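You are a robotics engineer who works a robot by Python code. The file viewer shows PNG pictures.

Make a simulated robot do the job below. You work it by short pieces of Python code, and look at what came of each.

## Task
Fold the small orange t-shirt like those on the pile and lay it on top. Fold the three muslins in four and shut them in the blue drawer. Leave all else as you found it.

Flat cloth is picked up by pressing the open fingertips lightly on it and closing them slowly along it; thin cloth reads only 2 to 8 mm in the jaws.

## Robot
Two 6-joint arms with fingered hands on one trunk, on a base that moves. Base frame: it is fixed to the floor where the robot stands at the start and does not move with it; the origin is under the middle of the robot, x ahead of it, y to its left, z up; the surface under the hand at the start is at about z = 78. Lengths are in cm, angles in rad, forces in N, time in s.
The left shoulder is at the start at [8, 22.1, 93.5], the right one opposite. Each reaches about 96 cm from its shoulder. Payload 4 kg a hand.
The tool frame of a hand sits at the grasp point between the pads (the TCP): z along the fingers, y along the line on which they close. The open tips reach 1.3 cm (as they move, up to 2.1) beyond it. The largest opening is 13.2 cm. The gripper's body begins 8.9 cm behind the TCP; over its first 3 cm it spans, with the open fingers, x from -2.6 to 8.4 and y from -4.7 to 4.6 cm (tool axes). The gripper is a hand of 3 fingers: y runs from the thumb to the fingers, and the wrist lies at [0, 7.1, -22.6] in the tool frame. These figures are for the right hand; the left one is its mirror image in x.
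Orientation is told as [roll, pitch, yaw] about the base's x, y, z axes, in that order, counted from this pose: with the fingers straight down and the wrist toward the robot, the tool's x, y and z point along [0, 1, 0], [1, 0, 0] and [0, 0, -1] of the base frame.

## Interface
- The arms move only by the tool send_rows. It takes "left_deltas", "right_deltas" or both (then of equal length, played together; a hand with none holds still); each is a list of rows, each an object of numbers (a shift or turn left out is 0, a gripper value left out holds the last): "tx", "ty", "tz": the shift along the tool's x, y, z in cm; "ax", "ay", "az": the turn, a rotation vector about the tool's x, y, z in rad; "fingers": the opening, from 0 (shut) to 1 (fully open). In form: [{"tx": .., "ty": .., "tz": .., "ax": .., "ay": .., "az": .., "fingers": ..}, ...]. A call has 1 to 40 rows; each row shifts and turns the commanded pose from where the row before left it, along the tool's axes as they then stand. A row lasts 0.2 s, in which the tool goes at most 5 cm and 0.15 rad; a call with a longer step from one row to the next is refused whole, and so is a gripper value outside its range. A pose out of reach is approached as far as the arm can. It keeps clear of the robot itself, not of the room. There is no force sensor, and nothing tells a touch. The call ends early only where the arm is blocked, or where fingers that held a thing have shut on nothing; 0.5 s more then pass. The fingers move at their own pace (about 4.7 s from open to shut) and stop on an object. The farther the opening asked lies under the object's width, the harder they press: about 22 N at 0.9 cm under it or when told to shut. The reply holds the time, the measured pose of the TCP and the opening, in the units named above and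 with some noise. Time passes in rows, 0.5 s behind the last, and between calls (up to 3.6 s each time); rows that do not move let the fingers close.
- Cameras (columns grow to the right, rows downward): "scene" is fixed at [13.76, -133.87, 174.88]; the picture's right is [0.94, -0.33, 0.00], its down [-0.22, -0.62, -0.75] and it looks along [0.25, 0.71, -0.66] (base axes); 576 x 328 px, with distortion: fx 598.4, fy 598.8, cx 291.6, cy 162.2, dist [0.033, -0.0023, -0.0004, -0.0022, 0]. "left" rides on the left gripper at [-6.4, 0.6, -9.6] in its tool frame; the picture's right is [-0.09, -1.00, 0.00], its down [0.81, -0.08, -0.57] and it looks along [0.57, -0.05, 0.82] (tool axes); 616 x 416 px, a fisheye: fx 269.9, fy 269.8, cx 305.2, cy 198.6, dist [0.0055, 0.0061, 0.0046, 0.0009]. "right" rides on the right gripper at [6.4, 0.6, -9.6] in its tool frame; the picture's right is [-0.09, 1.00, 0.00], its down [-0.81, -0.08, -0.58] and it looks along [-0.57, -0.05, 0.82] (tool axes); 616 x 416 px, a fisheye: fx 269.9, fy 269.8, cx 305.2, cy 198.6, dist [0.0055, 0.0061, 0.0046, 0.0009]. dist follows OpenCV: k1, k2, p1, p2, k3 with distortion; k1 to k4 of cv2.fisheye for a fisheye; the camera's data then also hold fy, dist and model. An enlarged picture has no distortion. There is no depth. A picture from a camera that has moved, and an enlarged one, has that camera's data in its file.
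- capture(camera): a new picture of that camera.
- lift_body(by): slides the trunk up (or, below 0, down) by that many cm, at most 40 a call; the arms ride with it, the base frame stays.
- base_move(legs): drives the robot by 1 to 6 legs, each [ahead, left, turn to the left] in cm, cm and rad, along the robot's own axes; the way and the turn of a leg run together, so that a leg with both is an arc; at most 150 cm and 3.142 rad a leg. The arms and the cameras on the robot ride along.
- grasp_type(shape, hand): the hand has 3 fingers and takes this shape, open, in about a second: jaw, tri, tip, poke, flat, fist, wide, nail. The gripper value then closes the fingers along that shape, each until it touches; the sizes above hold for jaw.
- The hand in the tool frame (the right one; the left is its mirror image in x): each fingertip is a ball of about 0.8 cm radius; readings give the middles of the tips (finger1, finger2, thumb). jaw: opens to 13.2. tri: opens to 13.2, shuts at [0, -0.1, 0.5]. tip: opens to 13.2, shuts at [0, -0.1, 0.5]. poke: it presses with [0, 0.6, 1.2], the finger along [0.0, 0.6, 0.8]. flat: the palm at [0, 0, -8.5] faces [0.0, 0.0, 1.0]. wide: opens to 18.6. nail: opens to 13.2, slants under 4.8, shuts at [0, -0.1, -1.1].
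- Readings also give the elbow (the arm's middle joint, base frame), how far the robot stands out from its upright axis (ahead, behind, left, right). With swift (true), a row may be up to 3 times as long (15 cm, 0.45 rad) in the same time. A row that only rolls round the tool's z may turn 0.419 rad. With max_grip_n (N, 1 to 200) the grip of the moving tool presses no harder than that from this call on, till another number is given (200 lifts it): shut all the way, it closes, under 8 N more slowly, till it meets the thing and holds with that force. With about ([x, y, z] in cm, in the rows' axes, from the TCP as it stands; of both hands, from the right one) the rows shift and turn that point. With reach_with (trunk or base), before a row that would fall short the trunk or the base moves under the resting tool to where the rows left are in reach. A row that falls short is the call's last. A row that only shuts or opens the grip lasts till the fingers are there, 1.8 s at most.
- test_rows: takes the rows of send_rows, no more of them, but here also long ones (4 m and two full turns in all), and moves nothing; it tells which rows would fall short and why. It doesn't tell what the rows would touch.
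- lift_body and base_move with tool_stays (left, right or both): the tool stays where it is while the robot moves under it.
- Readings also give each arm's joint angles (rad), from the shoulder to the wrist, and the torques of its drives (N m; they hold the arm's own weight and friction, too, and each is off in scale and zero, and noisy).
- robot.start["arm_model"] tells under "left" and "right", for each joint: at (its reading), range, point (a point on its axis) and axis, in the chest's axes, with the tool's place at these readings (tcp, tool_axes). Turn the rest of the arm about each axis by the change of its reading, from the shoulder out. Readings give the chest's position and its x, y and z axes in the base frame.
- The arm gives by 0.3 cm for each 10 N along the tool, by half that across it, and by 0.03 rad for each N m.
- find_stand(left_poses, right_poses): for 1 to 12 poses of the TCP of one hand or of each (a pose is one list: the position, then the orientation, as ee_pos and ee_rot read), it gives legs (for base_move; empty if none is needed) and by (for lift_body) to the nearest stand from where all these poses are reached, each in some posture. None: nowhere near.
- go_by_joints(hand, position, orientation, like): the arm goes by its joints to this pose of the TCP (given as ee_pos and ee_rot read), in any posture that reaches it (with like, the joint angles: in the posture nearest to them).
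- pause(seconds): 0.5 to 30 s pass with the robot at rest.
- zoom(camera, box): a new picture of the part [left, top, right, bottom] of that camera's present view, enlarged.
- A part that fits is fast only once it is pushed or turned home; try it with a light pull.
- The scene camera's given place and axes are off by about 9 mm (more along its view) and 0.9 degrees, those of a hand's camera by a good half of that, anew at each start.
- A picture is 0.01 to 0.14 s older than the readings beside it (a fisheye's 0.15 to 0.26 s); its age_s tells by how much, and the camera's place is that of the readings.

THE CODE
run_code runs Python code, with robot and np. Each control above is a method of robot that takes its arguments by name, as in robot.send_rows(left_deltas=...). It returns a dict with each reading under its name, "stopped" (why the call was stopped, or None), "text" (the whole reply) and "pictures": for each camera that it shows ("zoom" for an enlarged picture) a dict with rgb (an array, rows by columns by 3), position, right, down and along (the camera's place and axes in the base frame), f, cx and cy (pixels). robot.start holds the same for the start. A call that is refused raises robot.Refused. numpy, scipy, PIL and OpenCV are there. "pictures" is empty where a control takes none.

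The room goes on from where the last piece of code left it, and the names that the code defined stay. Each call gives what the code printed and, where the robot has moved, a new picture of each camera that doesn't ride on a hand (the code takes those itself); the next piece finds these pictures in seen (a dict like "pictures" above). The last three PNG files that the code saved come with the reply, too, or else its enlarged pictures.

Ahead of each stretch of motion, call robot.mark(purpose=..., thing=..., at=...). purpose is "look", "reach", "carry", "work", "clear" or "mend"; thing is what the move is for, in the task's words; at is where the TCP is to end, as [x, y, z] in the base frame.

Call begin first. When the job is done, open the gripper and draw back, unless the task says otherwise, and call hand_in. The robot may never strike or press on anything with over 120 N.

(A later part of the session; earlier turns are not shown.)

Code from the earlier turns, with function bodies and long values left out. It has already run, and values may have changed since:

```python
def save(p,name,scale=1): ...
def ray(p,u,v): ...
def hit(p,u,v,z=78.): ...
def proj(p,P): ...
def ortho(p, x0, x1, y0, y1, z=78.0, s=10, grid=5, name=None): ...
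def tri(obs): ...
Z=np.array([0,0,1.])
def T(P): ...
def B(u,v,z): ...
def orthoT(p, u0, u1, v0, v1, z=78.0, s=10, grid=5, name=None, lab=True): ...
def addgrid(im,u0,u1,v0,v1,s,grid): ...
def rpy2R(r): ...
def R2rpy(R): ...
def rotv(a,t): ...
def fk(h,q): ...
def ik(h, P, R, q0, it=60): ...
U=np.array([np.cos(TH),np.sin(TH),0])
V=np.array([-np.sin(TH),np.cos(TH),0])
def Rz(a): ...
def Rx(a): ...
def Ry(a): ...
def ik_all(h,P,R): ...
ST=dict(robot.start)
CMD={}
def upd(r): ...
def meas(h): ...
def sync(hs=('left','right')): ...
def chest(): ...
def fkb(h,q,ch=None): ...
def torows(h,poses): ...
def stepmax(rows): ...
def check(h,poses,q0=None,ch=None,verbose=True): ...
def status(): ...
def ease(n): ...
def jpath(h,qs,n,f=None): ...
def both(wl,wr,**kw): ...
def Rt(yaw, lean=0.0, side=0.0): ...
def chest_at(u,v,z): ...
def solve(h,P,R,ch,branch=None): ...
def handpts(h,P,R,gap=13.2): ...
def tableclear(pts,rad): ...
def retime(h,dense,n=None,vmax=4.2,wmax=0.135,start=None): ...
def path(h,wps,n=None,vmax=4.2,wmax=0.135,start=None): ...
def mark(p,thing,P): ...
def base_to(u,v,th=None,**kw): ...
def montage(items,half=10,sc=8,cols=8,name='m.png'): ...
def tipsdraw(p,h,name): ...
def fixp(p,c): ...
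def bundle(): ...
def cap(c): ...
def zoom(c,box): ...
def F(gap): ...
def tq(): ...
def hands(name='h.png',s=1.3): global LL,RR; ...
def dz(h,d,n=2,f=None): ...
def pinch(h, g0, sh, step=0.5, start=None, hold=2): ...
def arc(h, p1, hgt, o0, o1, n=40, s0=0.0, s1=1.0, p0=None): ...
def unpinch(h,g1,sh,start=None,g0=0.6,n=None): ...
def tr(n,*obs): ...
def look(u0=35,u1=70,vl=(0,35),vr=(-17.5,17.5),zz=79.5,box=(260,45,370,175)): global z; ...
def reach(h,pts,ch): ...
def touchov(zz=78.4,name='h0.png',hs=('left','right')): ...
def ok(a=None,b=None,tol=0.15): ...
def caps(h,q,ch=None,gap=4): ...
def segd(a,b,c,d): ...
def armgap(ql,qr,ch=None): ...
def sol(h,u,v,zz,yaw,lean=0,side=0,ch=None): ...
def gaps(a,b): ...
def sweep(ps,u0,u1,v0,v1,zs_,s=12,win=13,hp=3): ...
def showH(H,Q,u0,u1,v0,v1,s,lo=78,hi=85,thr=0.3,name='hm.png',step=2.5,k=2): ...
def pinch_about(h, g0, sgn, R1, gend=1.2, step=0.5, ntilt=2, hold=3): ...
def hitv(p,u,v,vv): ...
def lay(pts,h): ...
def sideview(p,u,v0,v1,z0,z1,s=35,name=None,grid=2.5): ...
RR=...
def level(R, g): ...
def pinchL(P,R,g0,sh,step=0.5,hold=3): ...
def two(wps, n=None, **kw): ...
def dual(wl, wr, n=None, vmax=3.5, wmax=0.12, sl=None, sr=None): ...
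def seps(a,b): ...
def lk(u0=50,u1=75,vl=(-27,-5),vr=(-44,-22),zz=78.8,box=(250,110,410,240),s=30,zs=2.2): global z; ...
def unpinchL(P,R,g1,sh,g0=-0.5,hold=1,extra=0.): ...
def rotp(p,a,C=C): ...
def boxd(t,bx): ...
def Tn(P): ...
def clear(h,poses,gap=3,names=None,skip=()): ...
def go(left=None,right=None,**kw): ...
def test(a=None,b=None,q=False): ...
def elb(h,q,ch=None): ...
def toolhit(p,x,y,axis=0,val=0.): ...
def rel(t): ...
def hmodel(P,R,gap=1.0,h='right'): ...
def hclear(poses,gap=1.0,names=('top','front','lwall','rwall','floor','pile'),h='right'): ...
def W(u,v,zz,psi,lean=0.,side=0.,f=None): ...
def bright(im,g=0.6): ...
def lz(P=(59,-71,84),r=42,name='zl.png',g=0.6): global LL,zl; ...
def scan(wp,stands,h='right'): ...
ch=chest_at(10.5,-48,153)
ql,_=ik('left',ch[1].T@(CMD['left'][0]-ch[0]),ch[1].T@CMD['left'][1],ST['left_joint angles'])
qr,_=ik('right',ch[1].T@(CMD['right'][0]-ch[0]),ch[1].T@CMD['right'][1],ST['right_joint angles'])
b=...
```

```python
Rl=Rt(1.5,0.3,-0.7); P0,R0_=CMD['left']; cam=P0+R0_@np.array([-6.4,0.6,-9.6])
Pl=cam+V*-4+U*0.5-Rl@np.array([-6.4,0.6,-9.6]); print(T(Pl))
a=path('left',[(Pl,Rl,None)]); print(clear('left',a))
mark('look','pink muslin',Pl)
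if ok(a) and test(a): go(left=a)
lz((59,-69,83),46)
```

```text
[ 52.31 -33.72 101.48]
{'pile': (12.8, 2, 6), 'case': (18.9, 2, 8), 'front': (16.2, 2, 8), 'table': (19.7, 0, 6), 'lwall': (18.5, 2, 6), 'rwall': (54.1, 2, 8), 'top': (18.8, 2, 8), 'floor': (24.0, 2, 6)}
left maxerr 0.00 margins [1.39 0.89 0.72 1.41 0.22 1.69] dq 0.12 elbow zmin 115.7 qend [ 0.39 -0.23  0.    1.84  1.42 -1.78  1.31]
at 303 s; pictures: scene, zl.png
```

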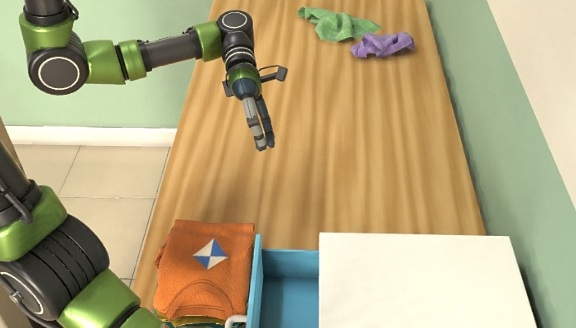

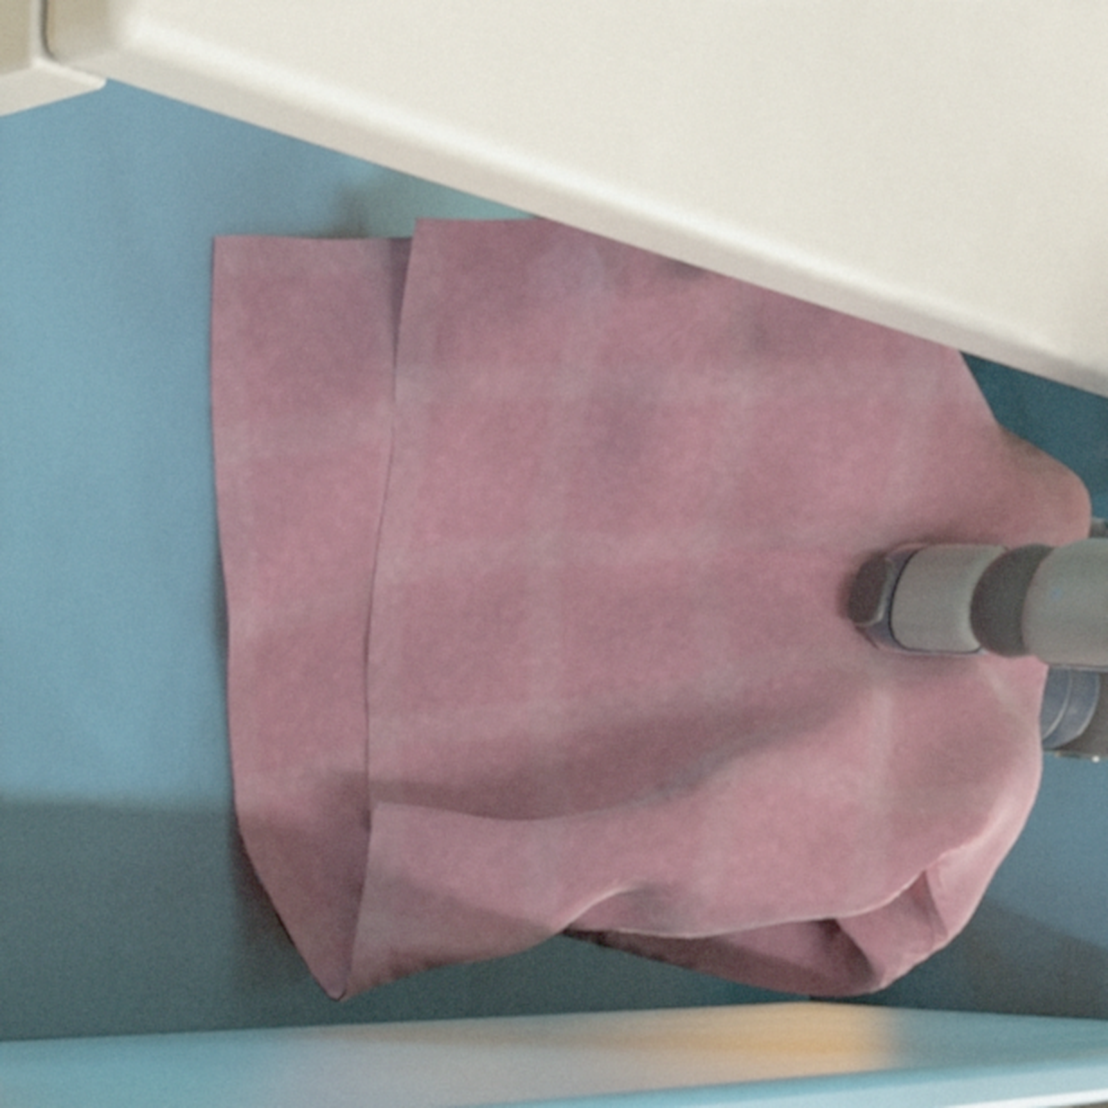

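```python
b=path('right',[W(59.6,-71.5,91,0.05,0.03,0.35),W(58.6,-69,94.5,0.45,0.0,0.12),W(57.2,-67,99,0.95,0.0,0.0),W(57,-65,106.5,1.0,0,0),W(60.5,-54,108.3,0.6,0,0),W(66,-41,106.5,0.12,0,0),W(67,-36,104,0,0,0)],vmax=2.8,wmax=0.11)
RLh=Rt(1.57,1.3)
a=path('left',[(B(51.5,-35,102),RLh,F(7))],n=14); a+=[a[-1]]*(len(b)-len(a))
print(len(b),hclear(b),gaps(a,b),clear('left',a,gap=7))
qs=check('left',a+path('left',[(B(62.2,-35,100.5),RLh)],start=a[-1][:2]))[0]; print(min(elb('left',q) for q in qs))
print(ok(a,b),test(a,b))
```

```text
28 {'top': (1.3, 2, 0), 'front': (4.3, 5, 10), 'lwall': (17.6, 23, 10), 'rwall': (8.1, 0, 5), 'floor': (5.8, 0, 10), 'pile': (11.1, 6, 10)} (12.6, 8, 6) {'pile': (12.6, 0, 6), 'case': (16.5, 13, 8), 'front': (12.4, 13, 7), 'table': (18.7, 0, 6), 'lwall': (15.2, 13, 7), 'rwall': (48.3, 13, 7), 'top': (16.5, 27, 8), 'floor': (22.6, 27, 8)}
left maxerr 0.01 margins [1.48 0.48 0.5  1.2  0.24 1.71] dq 0.15 elbow zmin 115.7 qend [-0.1  -0.4   0.    1.77  1.49 -0.6   0.13]
7.634956821806345
left maxerr 0.01 margins [1.48 0.48 0.5  1.2  0.24 1.71] dq 0.15 elbow zmin 115.7 qend [-0.2  -0.68  0.    1.96  1.66 -0.51 -0.05]
right maxerr 0.01 margins [1.36 1.02 0.4  1.75 0.17 0.33] dq 0.15 elbow zmin 115.4 qend [-0.51  0.49  0.    1.33  0.6  -1.46  2.12]
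left hand would fall short: row 5, 6, 7, 8, 9, 10, 11, 12, 13 (row 5: the arm would meet the robot's body; short by 0.1 cm and 0.052 rad; another posture of the arm reaches the last pose; with reach_with the robot looks for a place from which the rows are in reach)
True False
at 303 s; pictures: scene
```

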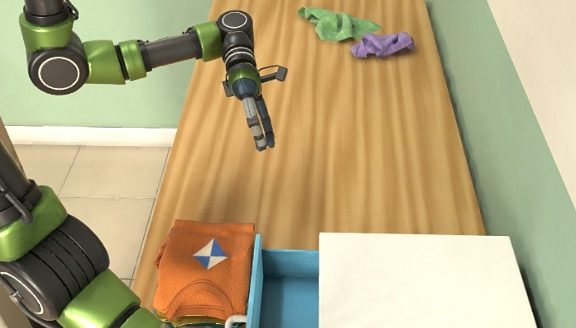

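```python
a=path('left',[(B(52,-35.5,102),Rt(1.52,0.55,-0.12),F(7)),(B(51.5,-35,102),RLh,F(7))],n=16); a+=[a[-1]]*(len(b)-len(a))
qs=check('left',a)[0]; print(min(elb('left',q) for q in qs),gaps(a,b))
mark('mend','pink muslin',b[-1][0])
if ok(a,b) and test(a,b):
    go(left=a,right=b); status()
hands('h0.png')
z=zoom('scene',(230,70,400,235)); save(z,'z0.png',2.4)
zl=zoom('left',(170,20,450,300)); save(zl,'zl.png',1.6)
```

```text
left maxerr 0.01 margins [1.48 0.48 0.36 1.2  0.24 1.68] dq 0.26 elbow zmin 115.7 qend [-0.2  -0.68  0.    1.96  1.66 -0.51 -0.05]
10.224676079370006 (12.6, 8, 6)
left maxerr 0.01 margins [1.48 0.48 0.36 1.2  0.24 1.68] dq 0.26 elbow zmin 115.7 qend [-0.2  -0.68  0.    1.96  1.66 -0.51 -0.05]
right maxerr 0.01 margins [1.36 1.02 0.4  1.75 0.17 0.33] dq 0.15 elbow zmin 115.4 qend [-0.51  0.49  0.    1.33  0.6  -1.46  2.12]
left T [ 51.47 -35.   102.01] err [-0.03  0.    0.01] rot err 0.002 gap 6.95 q [-0.21 -0.68  0.    1.96  1.67 -0.5  -0.05]
right T [ 66.92 -36.13 103.93] err [-0.08 -0.13 -0.07] rot err 0.004 gap 0.66 q [-0.51  0.48  0.    1.34  0.6  -1.46  2.12]
t 309.8 chest [ 10.99 -47.68 153.05] stopped None
at 310 s; pictures: scene, h0.png, z0.png, zl.png
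```

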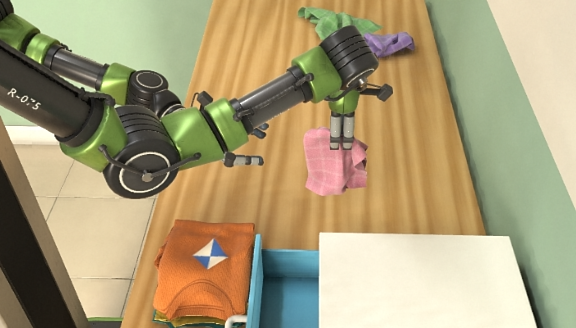

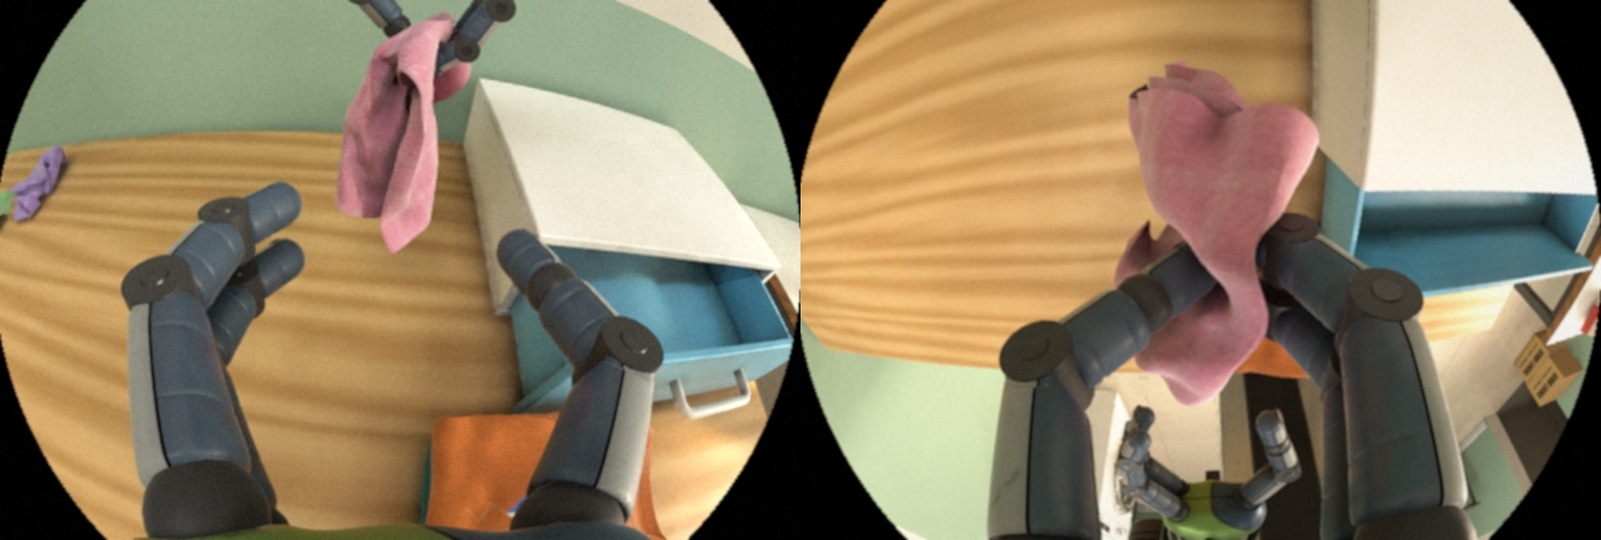

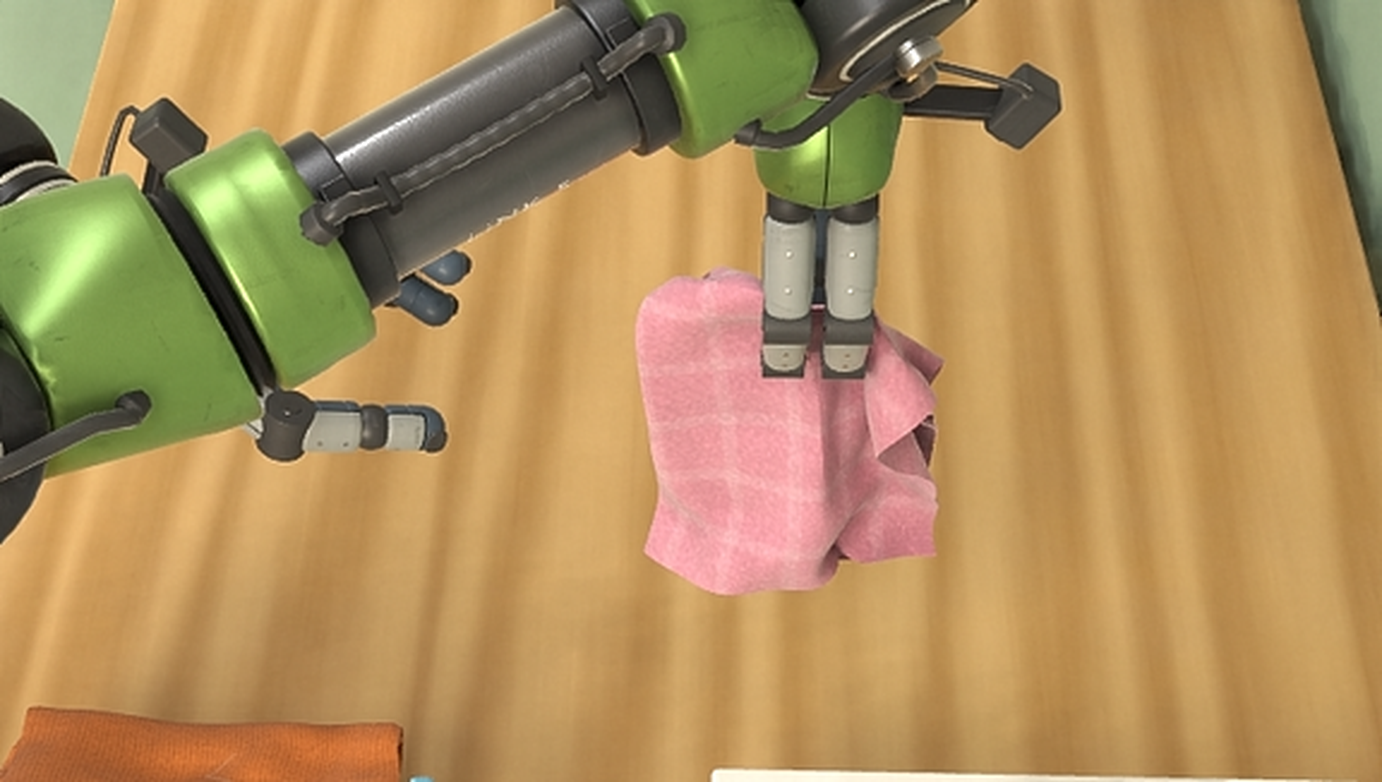

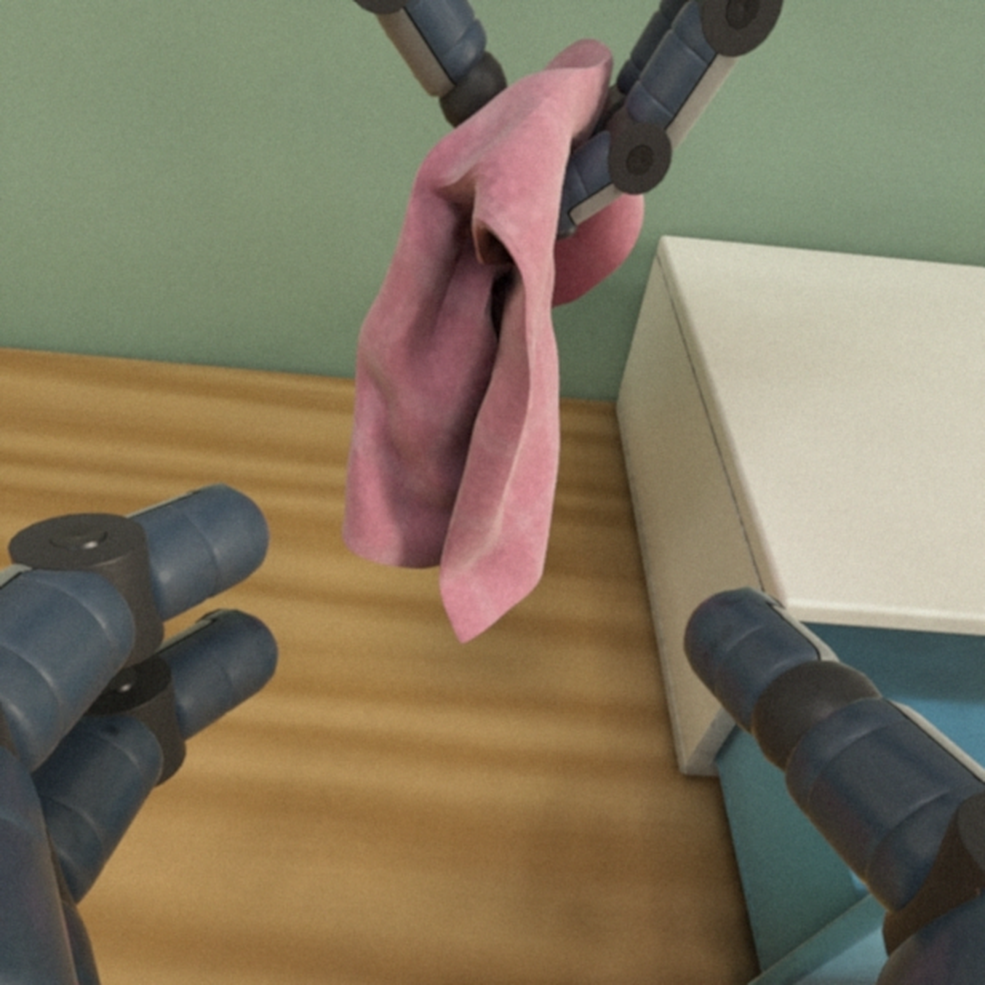

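```python
tr('R near corner',(zl,465/1.6,642/1.6),(z,645/2.4,550/2.4))
tr('R near top',(zl,545/1.6,270/1.6),(z,640/2.4,320/2.4))
tr('L lobe',(zl,352/1.6,550/1.6),(RR,(1116-801)/1.3,275/1.3))
tr('L lobe mid',(zl,360/1.6,340/1.6),(RR,(1116-801)/1.3,275/1.3))
for uu in (60,62,64,66):
    def hitu(p,x,y,uu): 
        d=ray(p,x,y); o=np.array(p['position']); return T(o+d*(uu-o@U)/(d@U))
    print(uu,[hitu(zl,x/1.6,y/1.6,uu)[1:] for x,y in ((345,540),(440,565),(357,370),(480,400),(530,400),(445,560))])
zr=zoom('right',(200,20,440,330)); save(bright(zr['rgb'],0.8),'zr.png',1.6)
zl2=zoom('left',(245,5,375,205)); save(bright(zl2['rgb'],0.7),'zl2.png',1.8)
```

```text
R near corner [ 60.26 -35.36  91.3 ] [0.06 0.06]
R near top [ 59.99 -36.04 104.25] [0.3 0.3]
L lobe [ 60.49 -30.88  95.36] [0.8 0.8]
L lobe mid [ 63.91 -31.74 100.02] [0. 0.]
60 [array([-31.53,  95.91]), array([-34.37,  95.13]), array([-32.14, 101.37]), array([-35.12, 100.82]), array([-36.34, 100.92]), array([-34.51,  95.35])]
62 [array([-31.18,  94.06]), array([-34.37,  93.18]), array([-31.87, 100.2 ]), array([-35.22,  99.58]), array([-36.59,  99.69]), array([-34.53,  93.43])]
64 [array([-30.83,  92.21]), array([-34.38,  91.23]), array([-31.59,  99.03]), array([-35.31,  98.34]), array([-36.84,  98.47]), array([-34.56,  91.51])]
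66 [array([-30.48,  90.36]), array([-34.38,  89.29]), array([-31.32,  97.87]), array([-35.41,  97.11]), array([-37.09,  97.24]), array([-34.58,  89.59])]
at 310 s; pictures: zr.png, zl2.png
```

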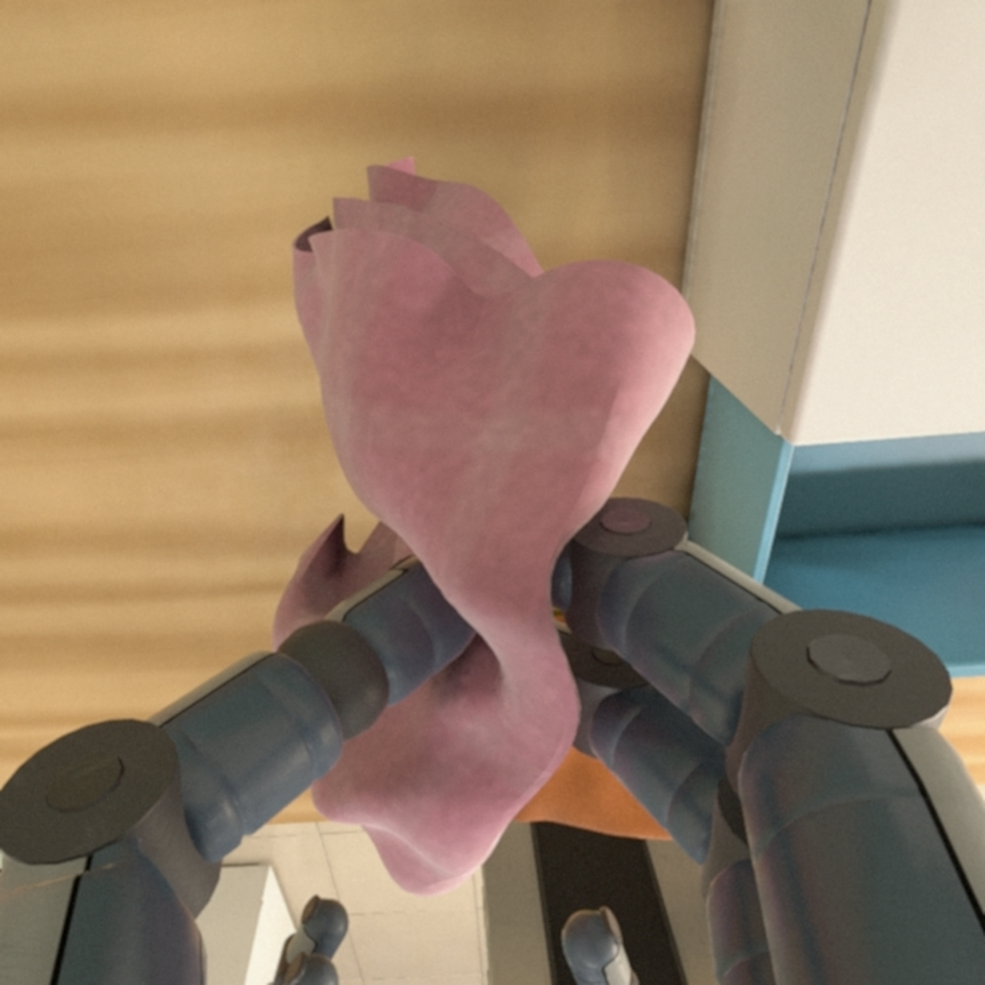

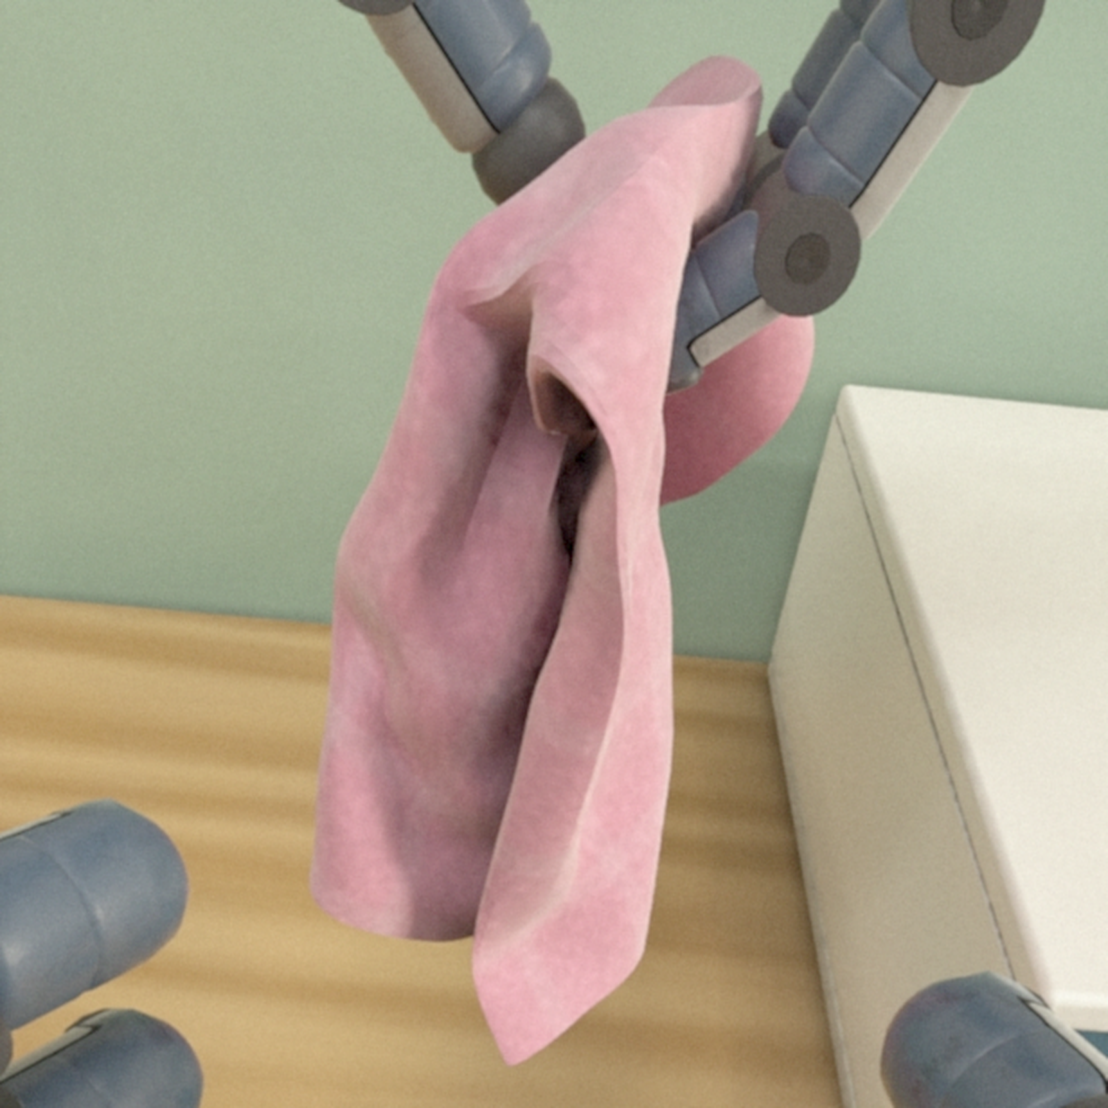

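```python
mark('mend','pink muslin',B(67,-36,96))
base_to(12,-29,tool_stays='both'); status()
upd(robot.lift_body(by=-8)); sync(); status()
RLw=Rz(-0.45)@Rt(1.57,1.15)
def tips(P,R,g,h='left'): return T(P+R@np.array([0,-(g/2+0.85),0.5])),T(P+R@np.array([0,(g/2+0.85),0.5]))
g=5.0
Pth=B(64.3,-34.3,85.7); Pl=Pth-RLw@np.array([0,-(g/2+0.85),0.5]); print(T(Pl),tips(Pl,RLw,g))
Pl0=Pl-U*7+V*1.2+Z*1.0
a=path('left',[(Pl0,RLw,F(g))]); print(clear('left',a,gap=g),gaps(a,[CMD['right']+(None,)]*len(a)))
if ok(a) and test(a): go(left=a); status()
hands('h0.png')
z=zoom('scene',(250,100,400,245)); save(z,'z0.png',2.4)
zl=zoom('left',(170,20,450,300)); save(bright(zl['rgb'],0.8),'zl.png',1.6)
```

```text
base [ 10.97 -43.38   0.  ] hd 0.0 None
left T [ 51.54 -35.12 102.03] err [0. 0. 0.] rot err 0.000 gap 6.95 q [-0.56 -0.65  0.    1.95  1.92 -0.16 -0.21]
right T [ 67.02 -36.16 103.96] err [0. 0. 0.] rot err 0.000 gap 0.66 q [-0.44  0.42  0.    1.44  0.62 -1.53  2.09]
t 311.5 chest [ 11.31 -43.51 153.06] stopped None
left T [ 51.54 -35.09  94.1 ] err [0. 0. 0.] rot err 0.000 gap 6.95 q [-0.56 -0.65  0.    1.95  1.91 -0.16 -0.2 ]
right T [ 67.06 -36.05  96.02] err [0. 0. 0.] rot err 0.000 gap 0.66 q [-0.44  0.43  0.    1.44  0.62 -1.53  2.09]
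t 313.1 chest [ 11.32 -43.4  145.05] stopped None
[ 65.35 -31.09  85.91] (array([ 64.3, -34.3,  85.7]), array([ 67.22, -28.27,  85.7 ]))
{'pile': (3.2, 2, 7), 'case': (13.8, 0, 8), 'front': (7.9, 0, 7), 'table': (6.9, 4, 6), 'lwall': (9.8, 0, 7), 'rwall': (48.1, 0, 7), 'top': (13.8, 0, 8), 'floor': (15.0, 1, 7)} (9.9, 6, 8)
left maxerr 0.02 margins [1.46 0.52 0.64 1.21 0.61 2.91] dq 0.41 elbow zmin 108.1 qend [ 0.28 -0.3   0.    1.63  1.28 -1.4   0.08]
left T [ 58.27 -29.83  86.88] err [-0.07  0.05 -0.03] rot err 0.004 gap 5.0 q [ 0.28 -0.3   0.    1.63  1.28 -1.41  0.07]
right T [ 66.98 -36.09  95.96] err [-0.08 -0.04 -0.06] rot err 0.002 gap 0.66 q [-0.44  0.42  0.    1.44  0.62 -1.53  2.09]
t 314.8 chest [ 11.32 -43.46 145.07] stopped None
at 315 s; pictures: scene, h0.png, z0.png, zl.png
```

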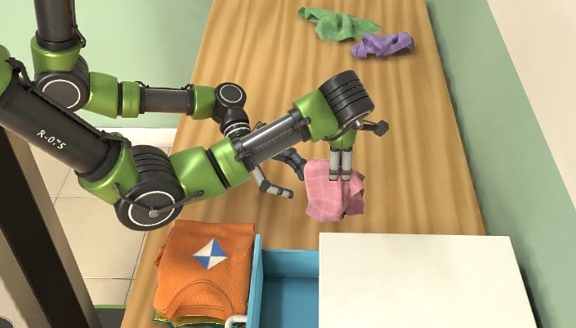

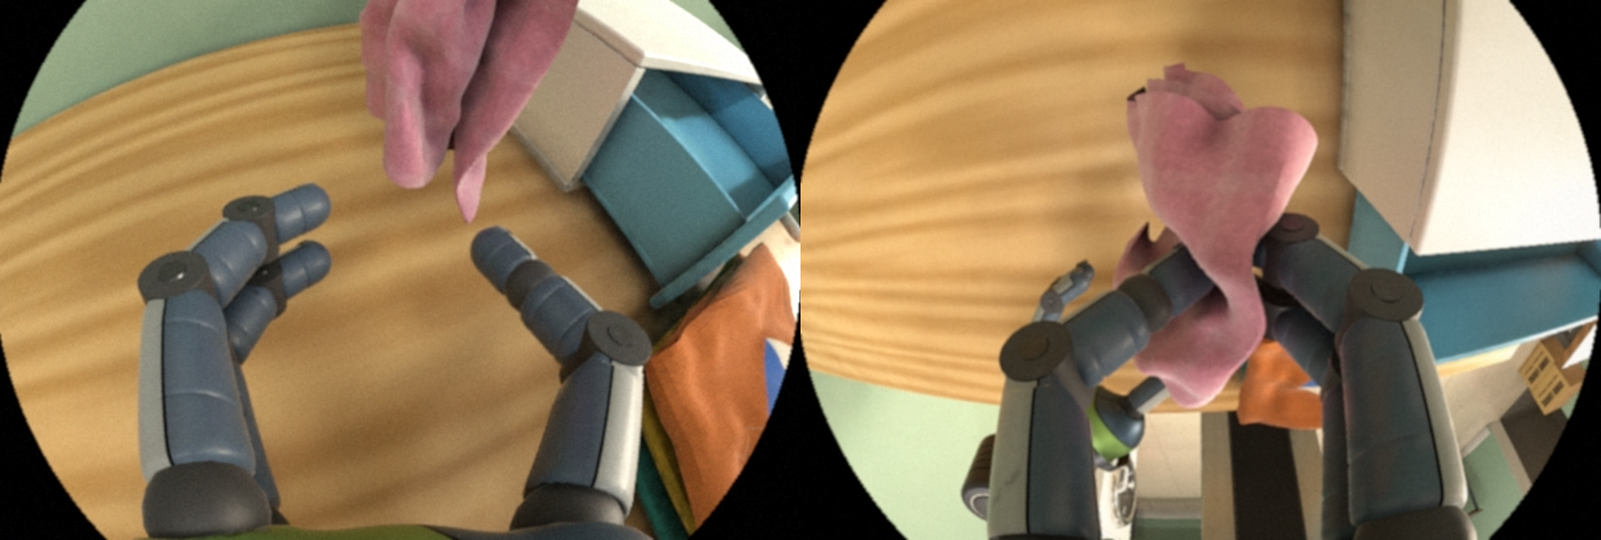

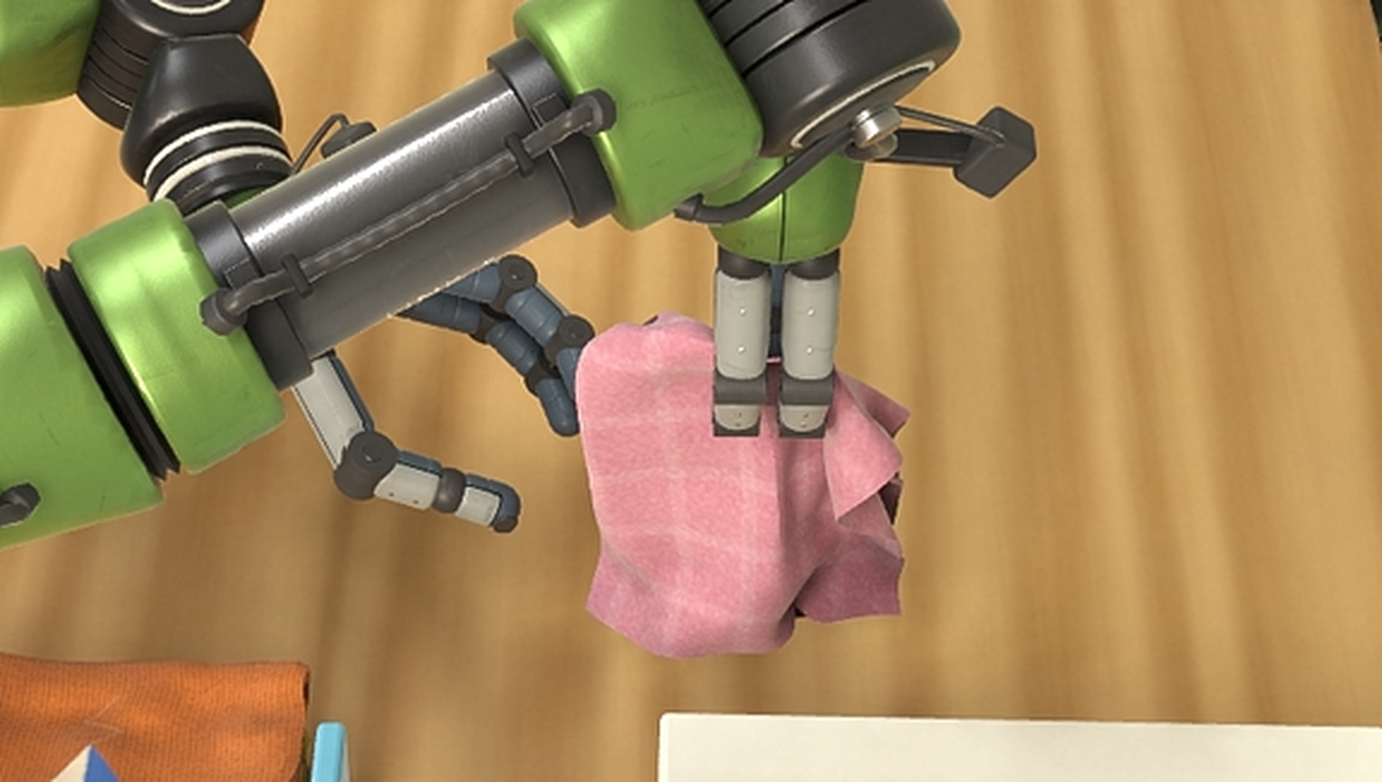

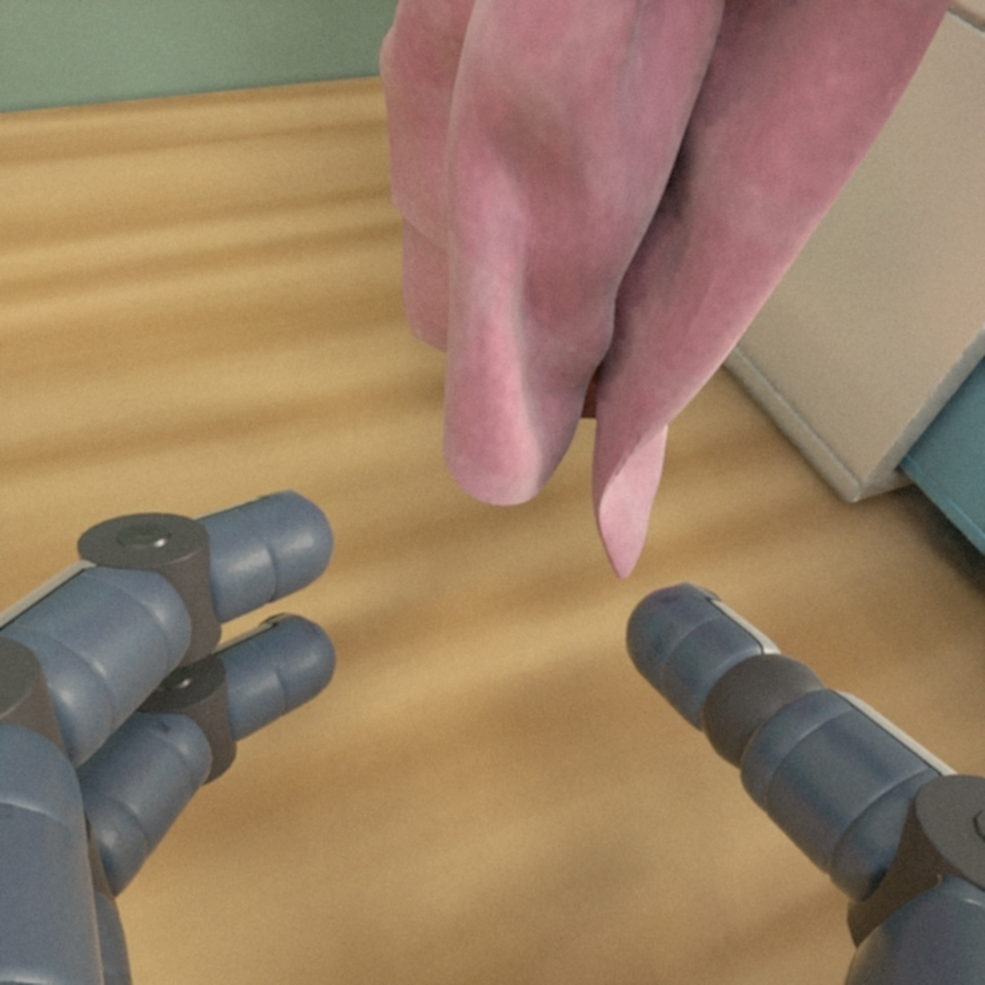

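```python
for uu in (61,62,63,64):
    print(uu,[hitu(zl,x/1.6,y/1.6,uu)[1:] for x,y in ((495,503),(446,450),(575,420),(490,250),(610,330))])
tr('R corner',(zl,622/1.6,577/1.6),(z,586/2.4,607/2.4))
for zz in (84,85,86,88): print(zz,T(hit(RR,(1147-801)/1.3,222/1.3,zz)),T(hit(RR,(1115-801)/1.3,280/1.3,zz)))
```

```text
61 [array([-31.46,  86.39]), array([-30.37,  88.08]), array([-32.82,  87.96]), array([-30.82,  91.32]), array([-33.06,  89.66])]
62 [array([-32.08,  85.1 ]), array([-30.86,  87.01]), array([-33.62,  86.87]), array([-31.37,  90.65]), array([-33.89,  88.79])]
63 [array([-32.71,  83.81]), array([-31.36,  85.93]), array([-34.42,  85.78]), array([-31.92,  89.98]), array([-34.71,  87.91])]
64 [array([-33.34,  82.52]), array([-31.85,  84.86]), array([-35.22,  84.69]), array([-32.46,  89.32]), array([-35.54,  87.04])]
R corner [ 60.39 -34.89  83.09] [0.03 0.03]
84 [ 62.32 -32.    84.  ] [ 57.44 -28.56  84.  ]
85 [ 62.86 -32.21  85.  ] [ 58.21 -28.93  85.  ]
86 [ 63.4  -32.43  86.  ] [ 58.99 -29.3   86.  ]
88 [ 64.49 -32.85  88.  ] [ 60.54 -30.05  88.  ]
at 315 s; pictures: none, as the robot has not moved
```

```python
off=RLw@np.array([0,-(g/2+0.85),0.5])
a=path('left',[(B(*p)-off,RLw,F(g)) for p in ((60.2,-33.2,87),(62,-34.4,87.2),(63.3,-35.0,87.3))],vmax=1.5)
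mark('mend','pink muslin',a[-1][0])
print(gaps(a,[CMD['right']+(None,)]*len(a)))
if ok(a) and test(a): go(left=a); status()
hands('h0.png')
zl=zoom('left',(170,20,450,300)); save(bright(zl['rgb'],0.8),'zl.png',1.6)
```

```text
(5.9, 4, 7)
left maxerr 0.01 margins [1.59 0.86 0.95 1.57 0.61 2.86] dq 0.04 elbow zmin 107.5 qend [ 0.16 -0.17  0.    1.53  1.29 -1.31  0.15]
left T [ 64.32 -31.75  87.41] err [-0.03  0.04 -0.1 ] rot err 0.003 gap 5.02 q [ 0.17 -0.17  0.    1.54  1.29 -1.31  0.14]
right T [ 67.04 -36.08  95.94] err [-0.02 -0.03 -0.08] rot err 0.002 gap 0.66 q [-0.44  0.42  0.    1.44  0.62 -1.53  2.09]
t 316.4 chest [ 11.41 -43.43 145.07] stopped None
at 317 s; pictures: scene, h0.png, zl.png
```

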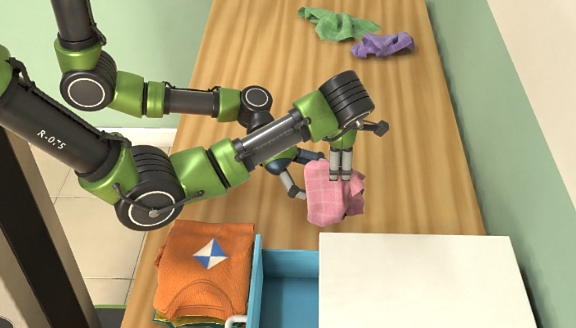

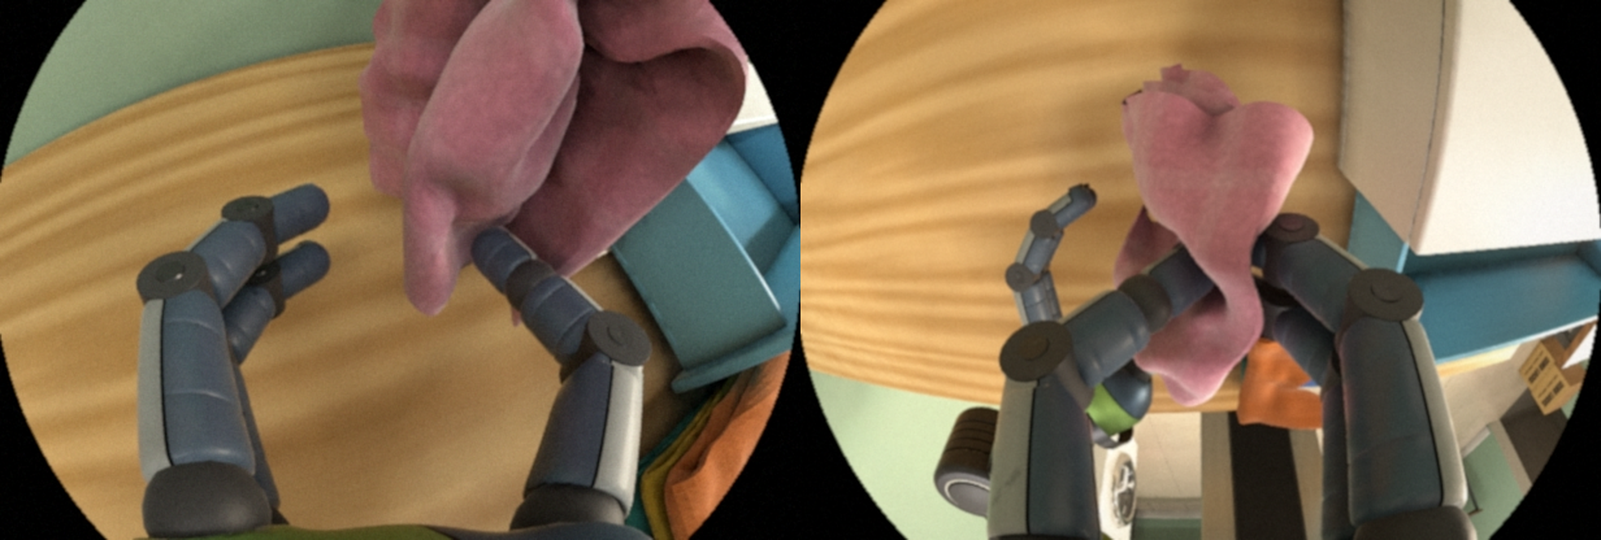

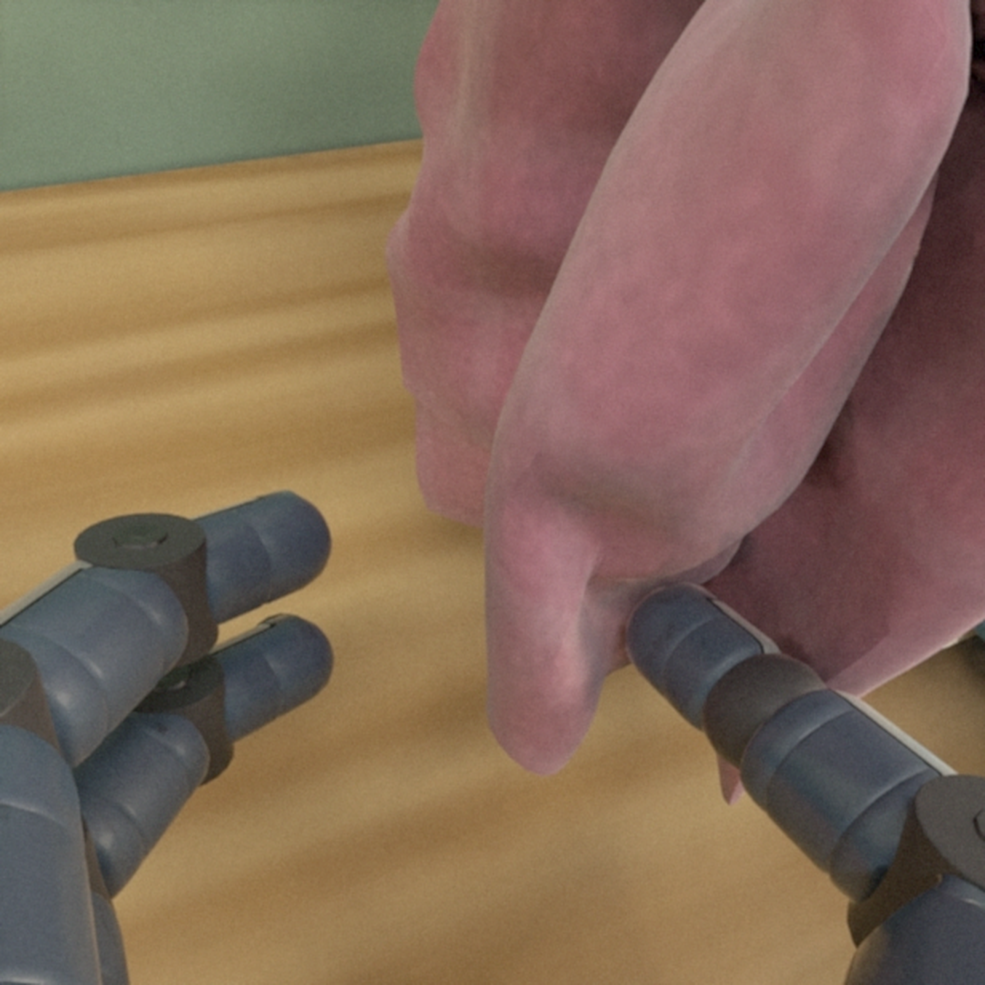

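```python
P,R=CMD['left']; P1=P+R[:,2]*0.7
a=[(P+R[:,2]*0.7*min(1,(i+1)/3)-R[:,1]*0.8*(i+1)/9,R,0.) for i in range(9)]; a+=[a[-1]]*2
go(left=a); status(); tq()
hands('h0.png')
```

```text
left T [ 64.52 -32.8   87.15] err [-0.05 -0.02 -0.07] rot err 0.003 gap 0.0 q [ 0.13 -0.17  0.    1.52  1.3  -1.27  0.14]
right T [ 67.03 -36.08  95.94] err [-0.03 -0.03 -0.08] rot err 0.002 gap 0.66 q [-0.44  0.42  0.    1.44  0.62 -1.53  2.09]
t 319.5 chest [ 11.39 -43.44 145.07] stopped None
tqL [-0.25, 4.01, -0.53, 6.59, 0.75, -0.2, -0.19] tqR [0.21, 17.13, -0.28, 7.03, 0.33, 0.34, -0.08]
tipsL [[-1.25, 0.25, 0.6], [1.19, 0.33, 0.6], [0.04, -0.81, 0.42]] tipsR [[1.15, 0.82, 0.39], [-1.19, 0.75, 0.31], [0.1, -0.42, 0.01]]
at 320 s; pictures: scene, h0.png
```

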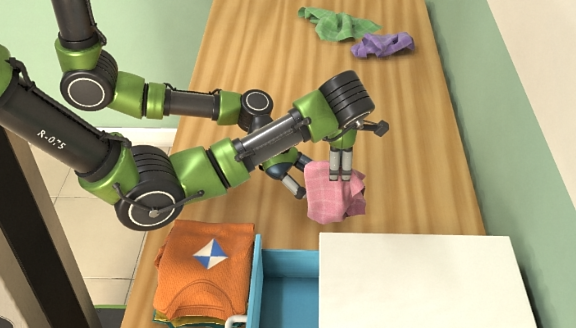

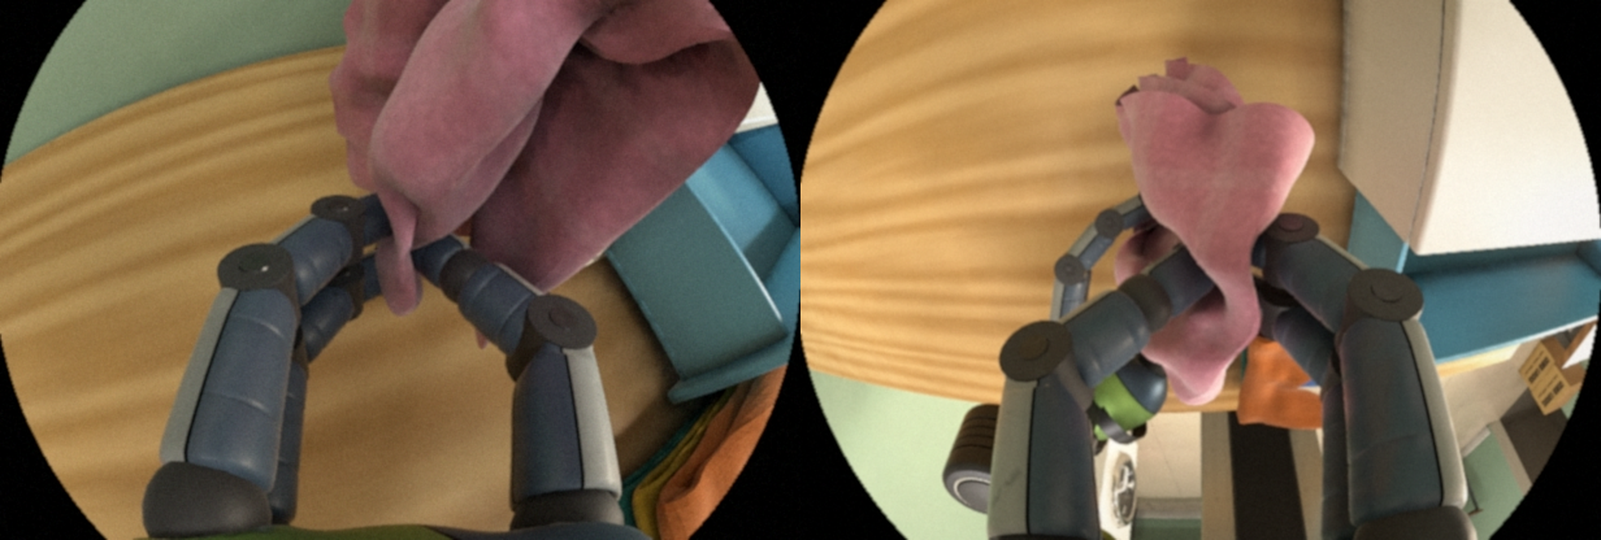

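```python
RL2=Rz(-0.3)@Rt(1.0,1.1)
a=path('left',[(B(63.8,-30.3,88.6),Rz(-0.38)@Rt(1.3,1.13),None),(B(63.0,-28.6,91.3),RL2,None)],vmax=1.5,wmax=0.1)
print(gaps(a,[CMD['right']+(None,)]*len(a)))
if ok(a) and test(a): go(left=a); status(); tq()
hands('h0.png')
z=zoom('scene',(250,100,400,245)); save(z,'z0.png',2.4)
```

```text
(4.8, 6, 8)
left maxerr 0.01 margins [1.71 0.89 0.71 1.58 0.67 2.86] dq 0.08 elbow zmin 107.5 qend [ 0.14 -0.26  0.    1.86  0.82 -1.34  0.14]
left T [ 62.92 -28.59  91.17] err [-0.08  0.01 -0.13] rot err 0.007 gap 0.0 q [ 0.14 -0.26  0.    1.86  0.83 -1.34  0.13]
right T [ 67.02 -36.13  95.96] err [-0.03 -0.08 -0.06] rot err 0.002 gap 0.66 q [-0.44  0.42  0.    1.44  0.62 -1.53  2.09]
t 325.3 chest [ 11.38 -43.43 145.07] stopped None
tqL [0.04, 1.52, -1.19, 6.79, 0.42, 0.13, -0.08] tqR [-0.21, 17.73, -0.41, 6.95, 0.24, 0.33, -0.09]
tipsL [[-1.25, 0.25, 0.6], [1.2, 0.14, 0.55], [0.04, -0.81, 0.42]] tipsR [[1.15, 0.82, 0.39], [-1.19, 0.75, 0.31], [0.1, -0.42, 0.01]]
at 326 s; pictures: scene, h0.png, z0.png
```

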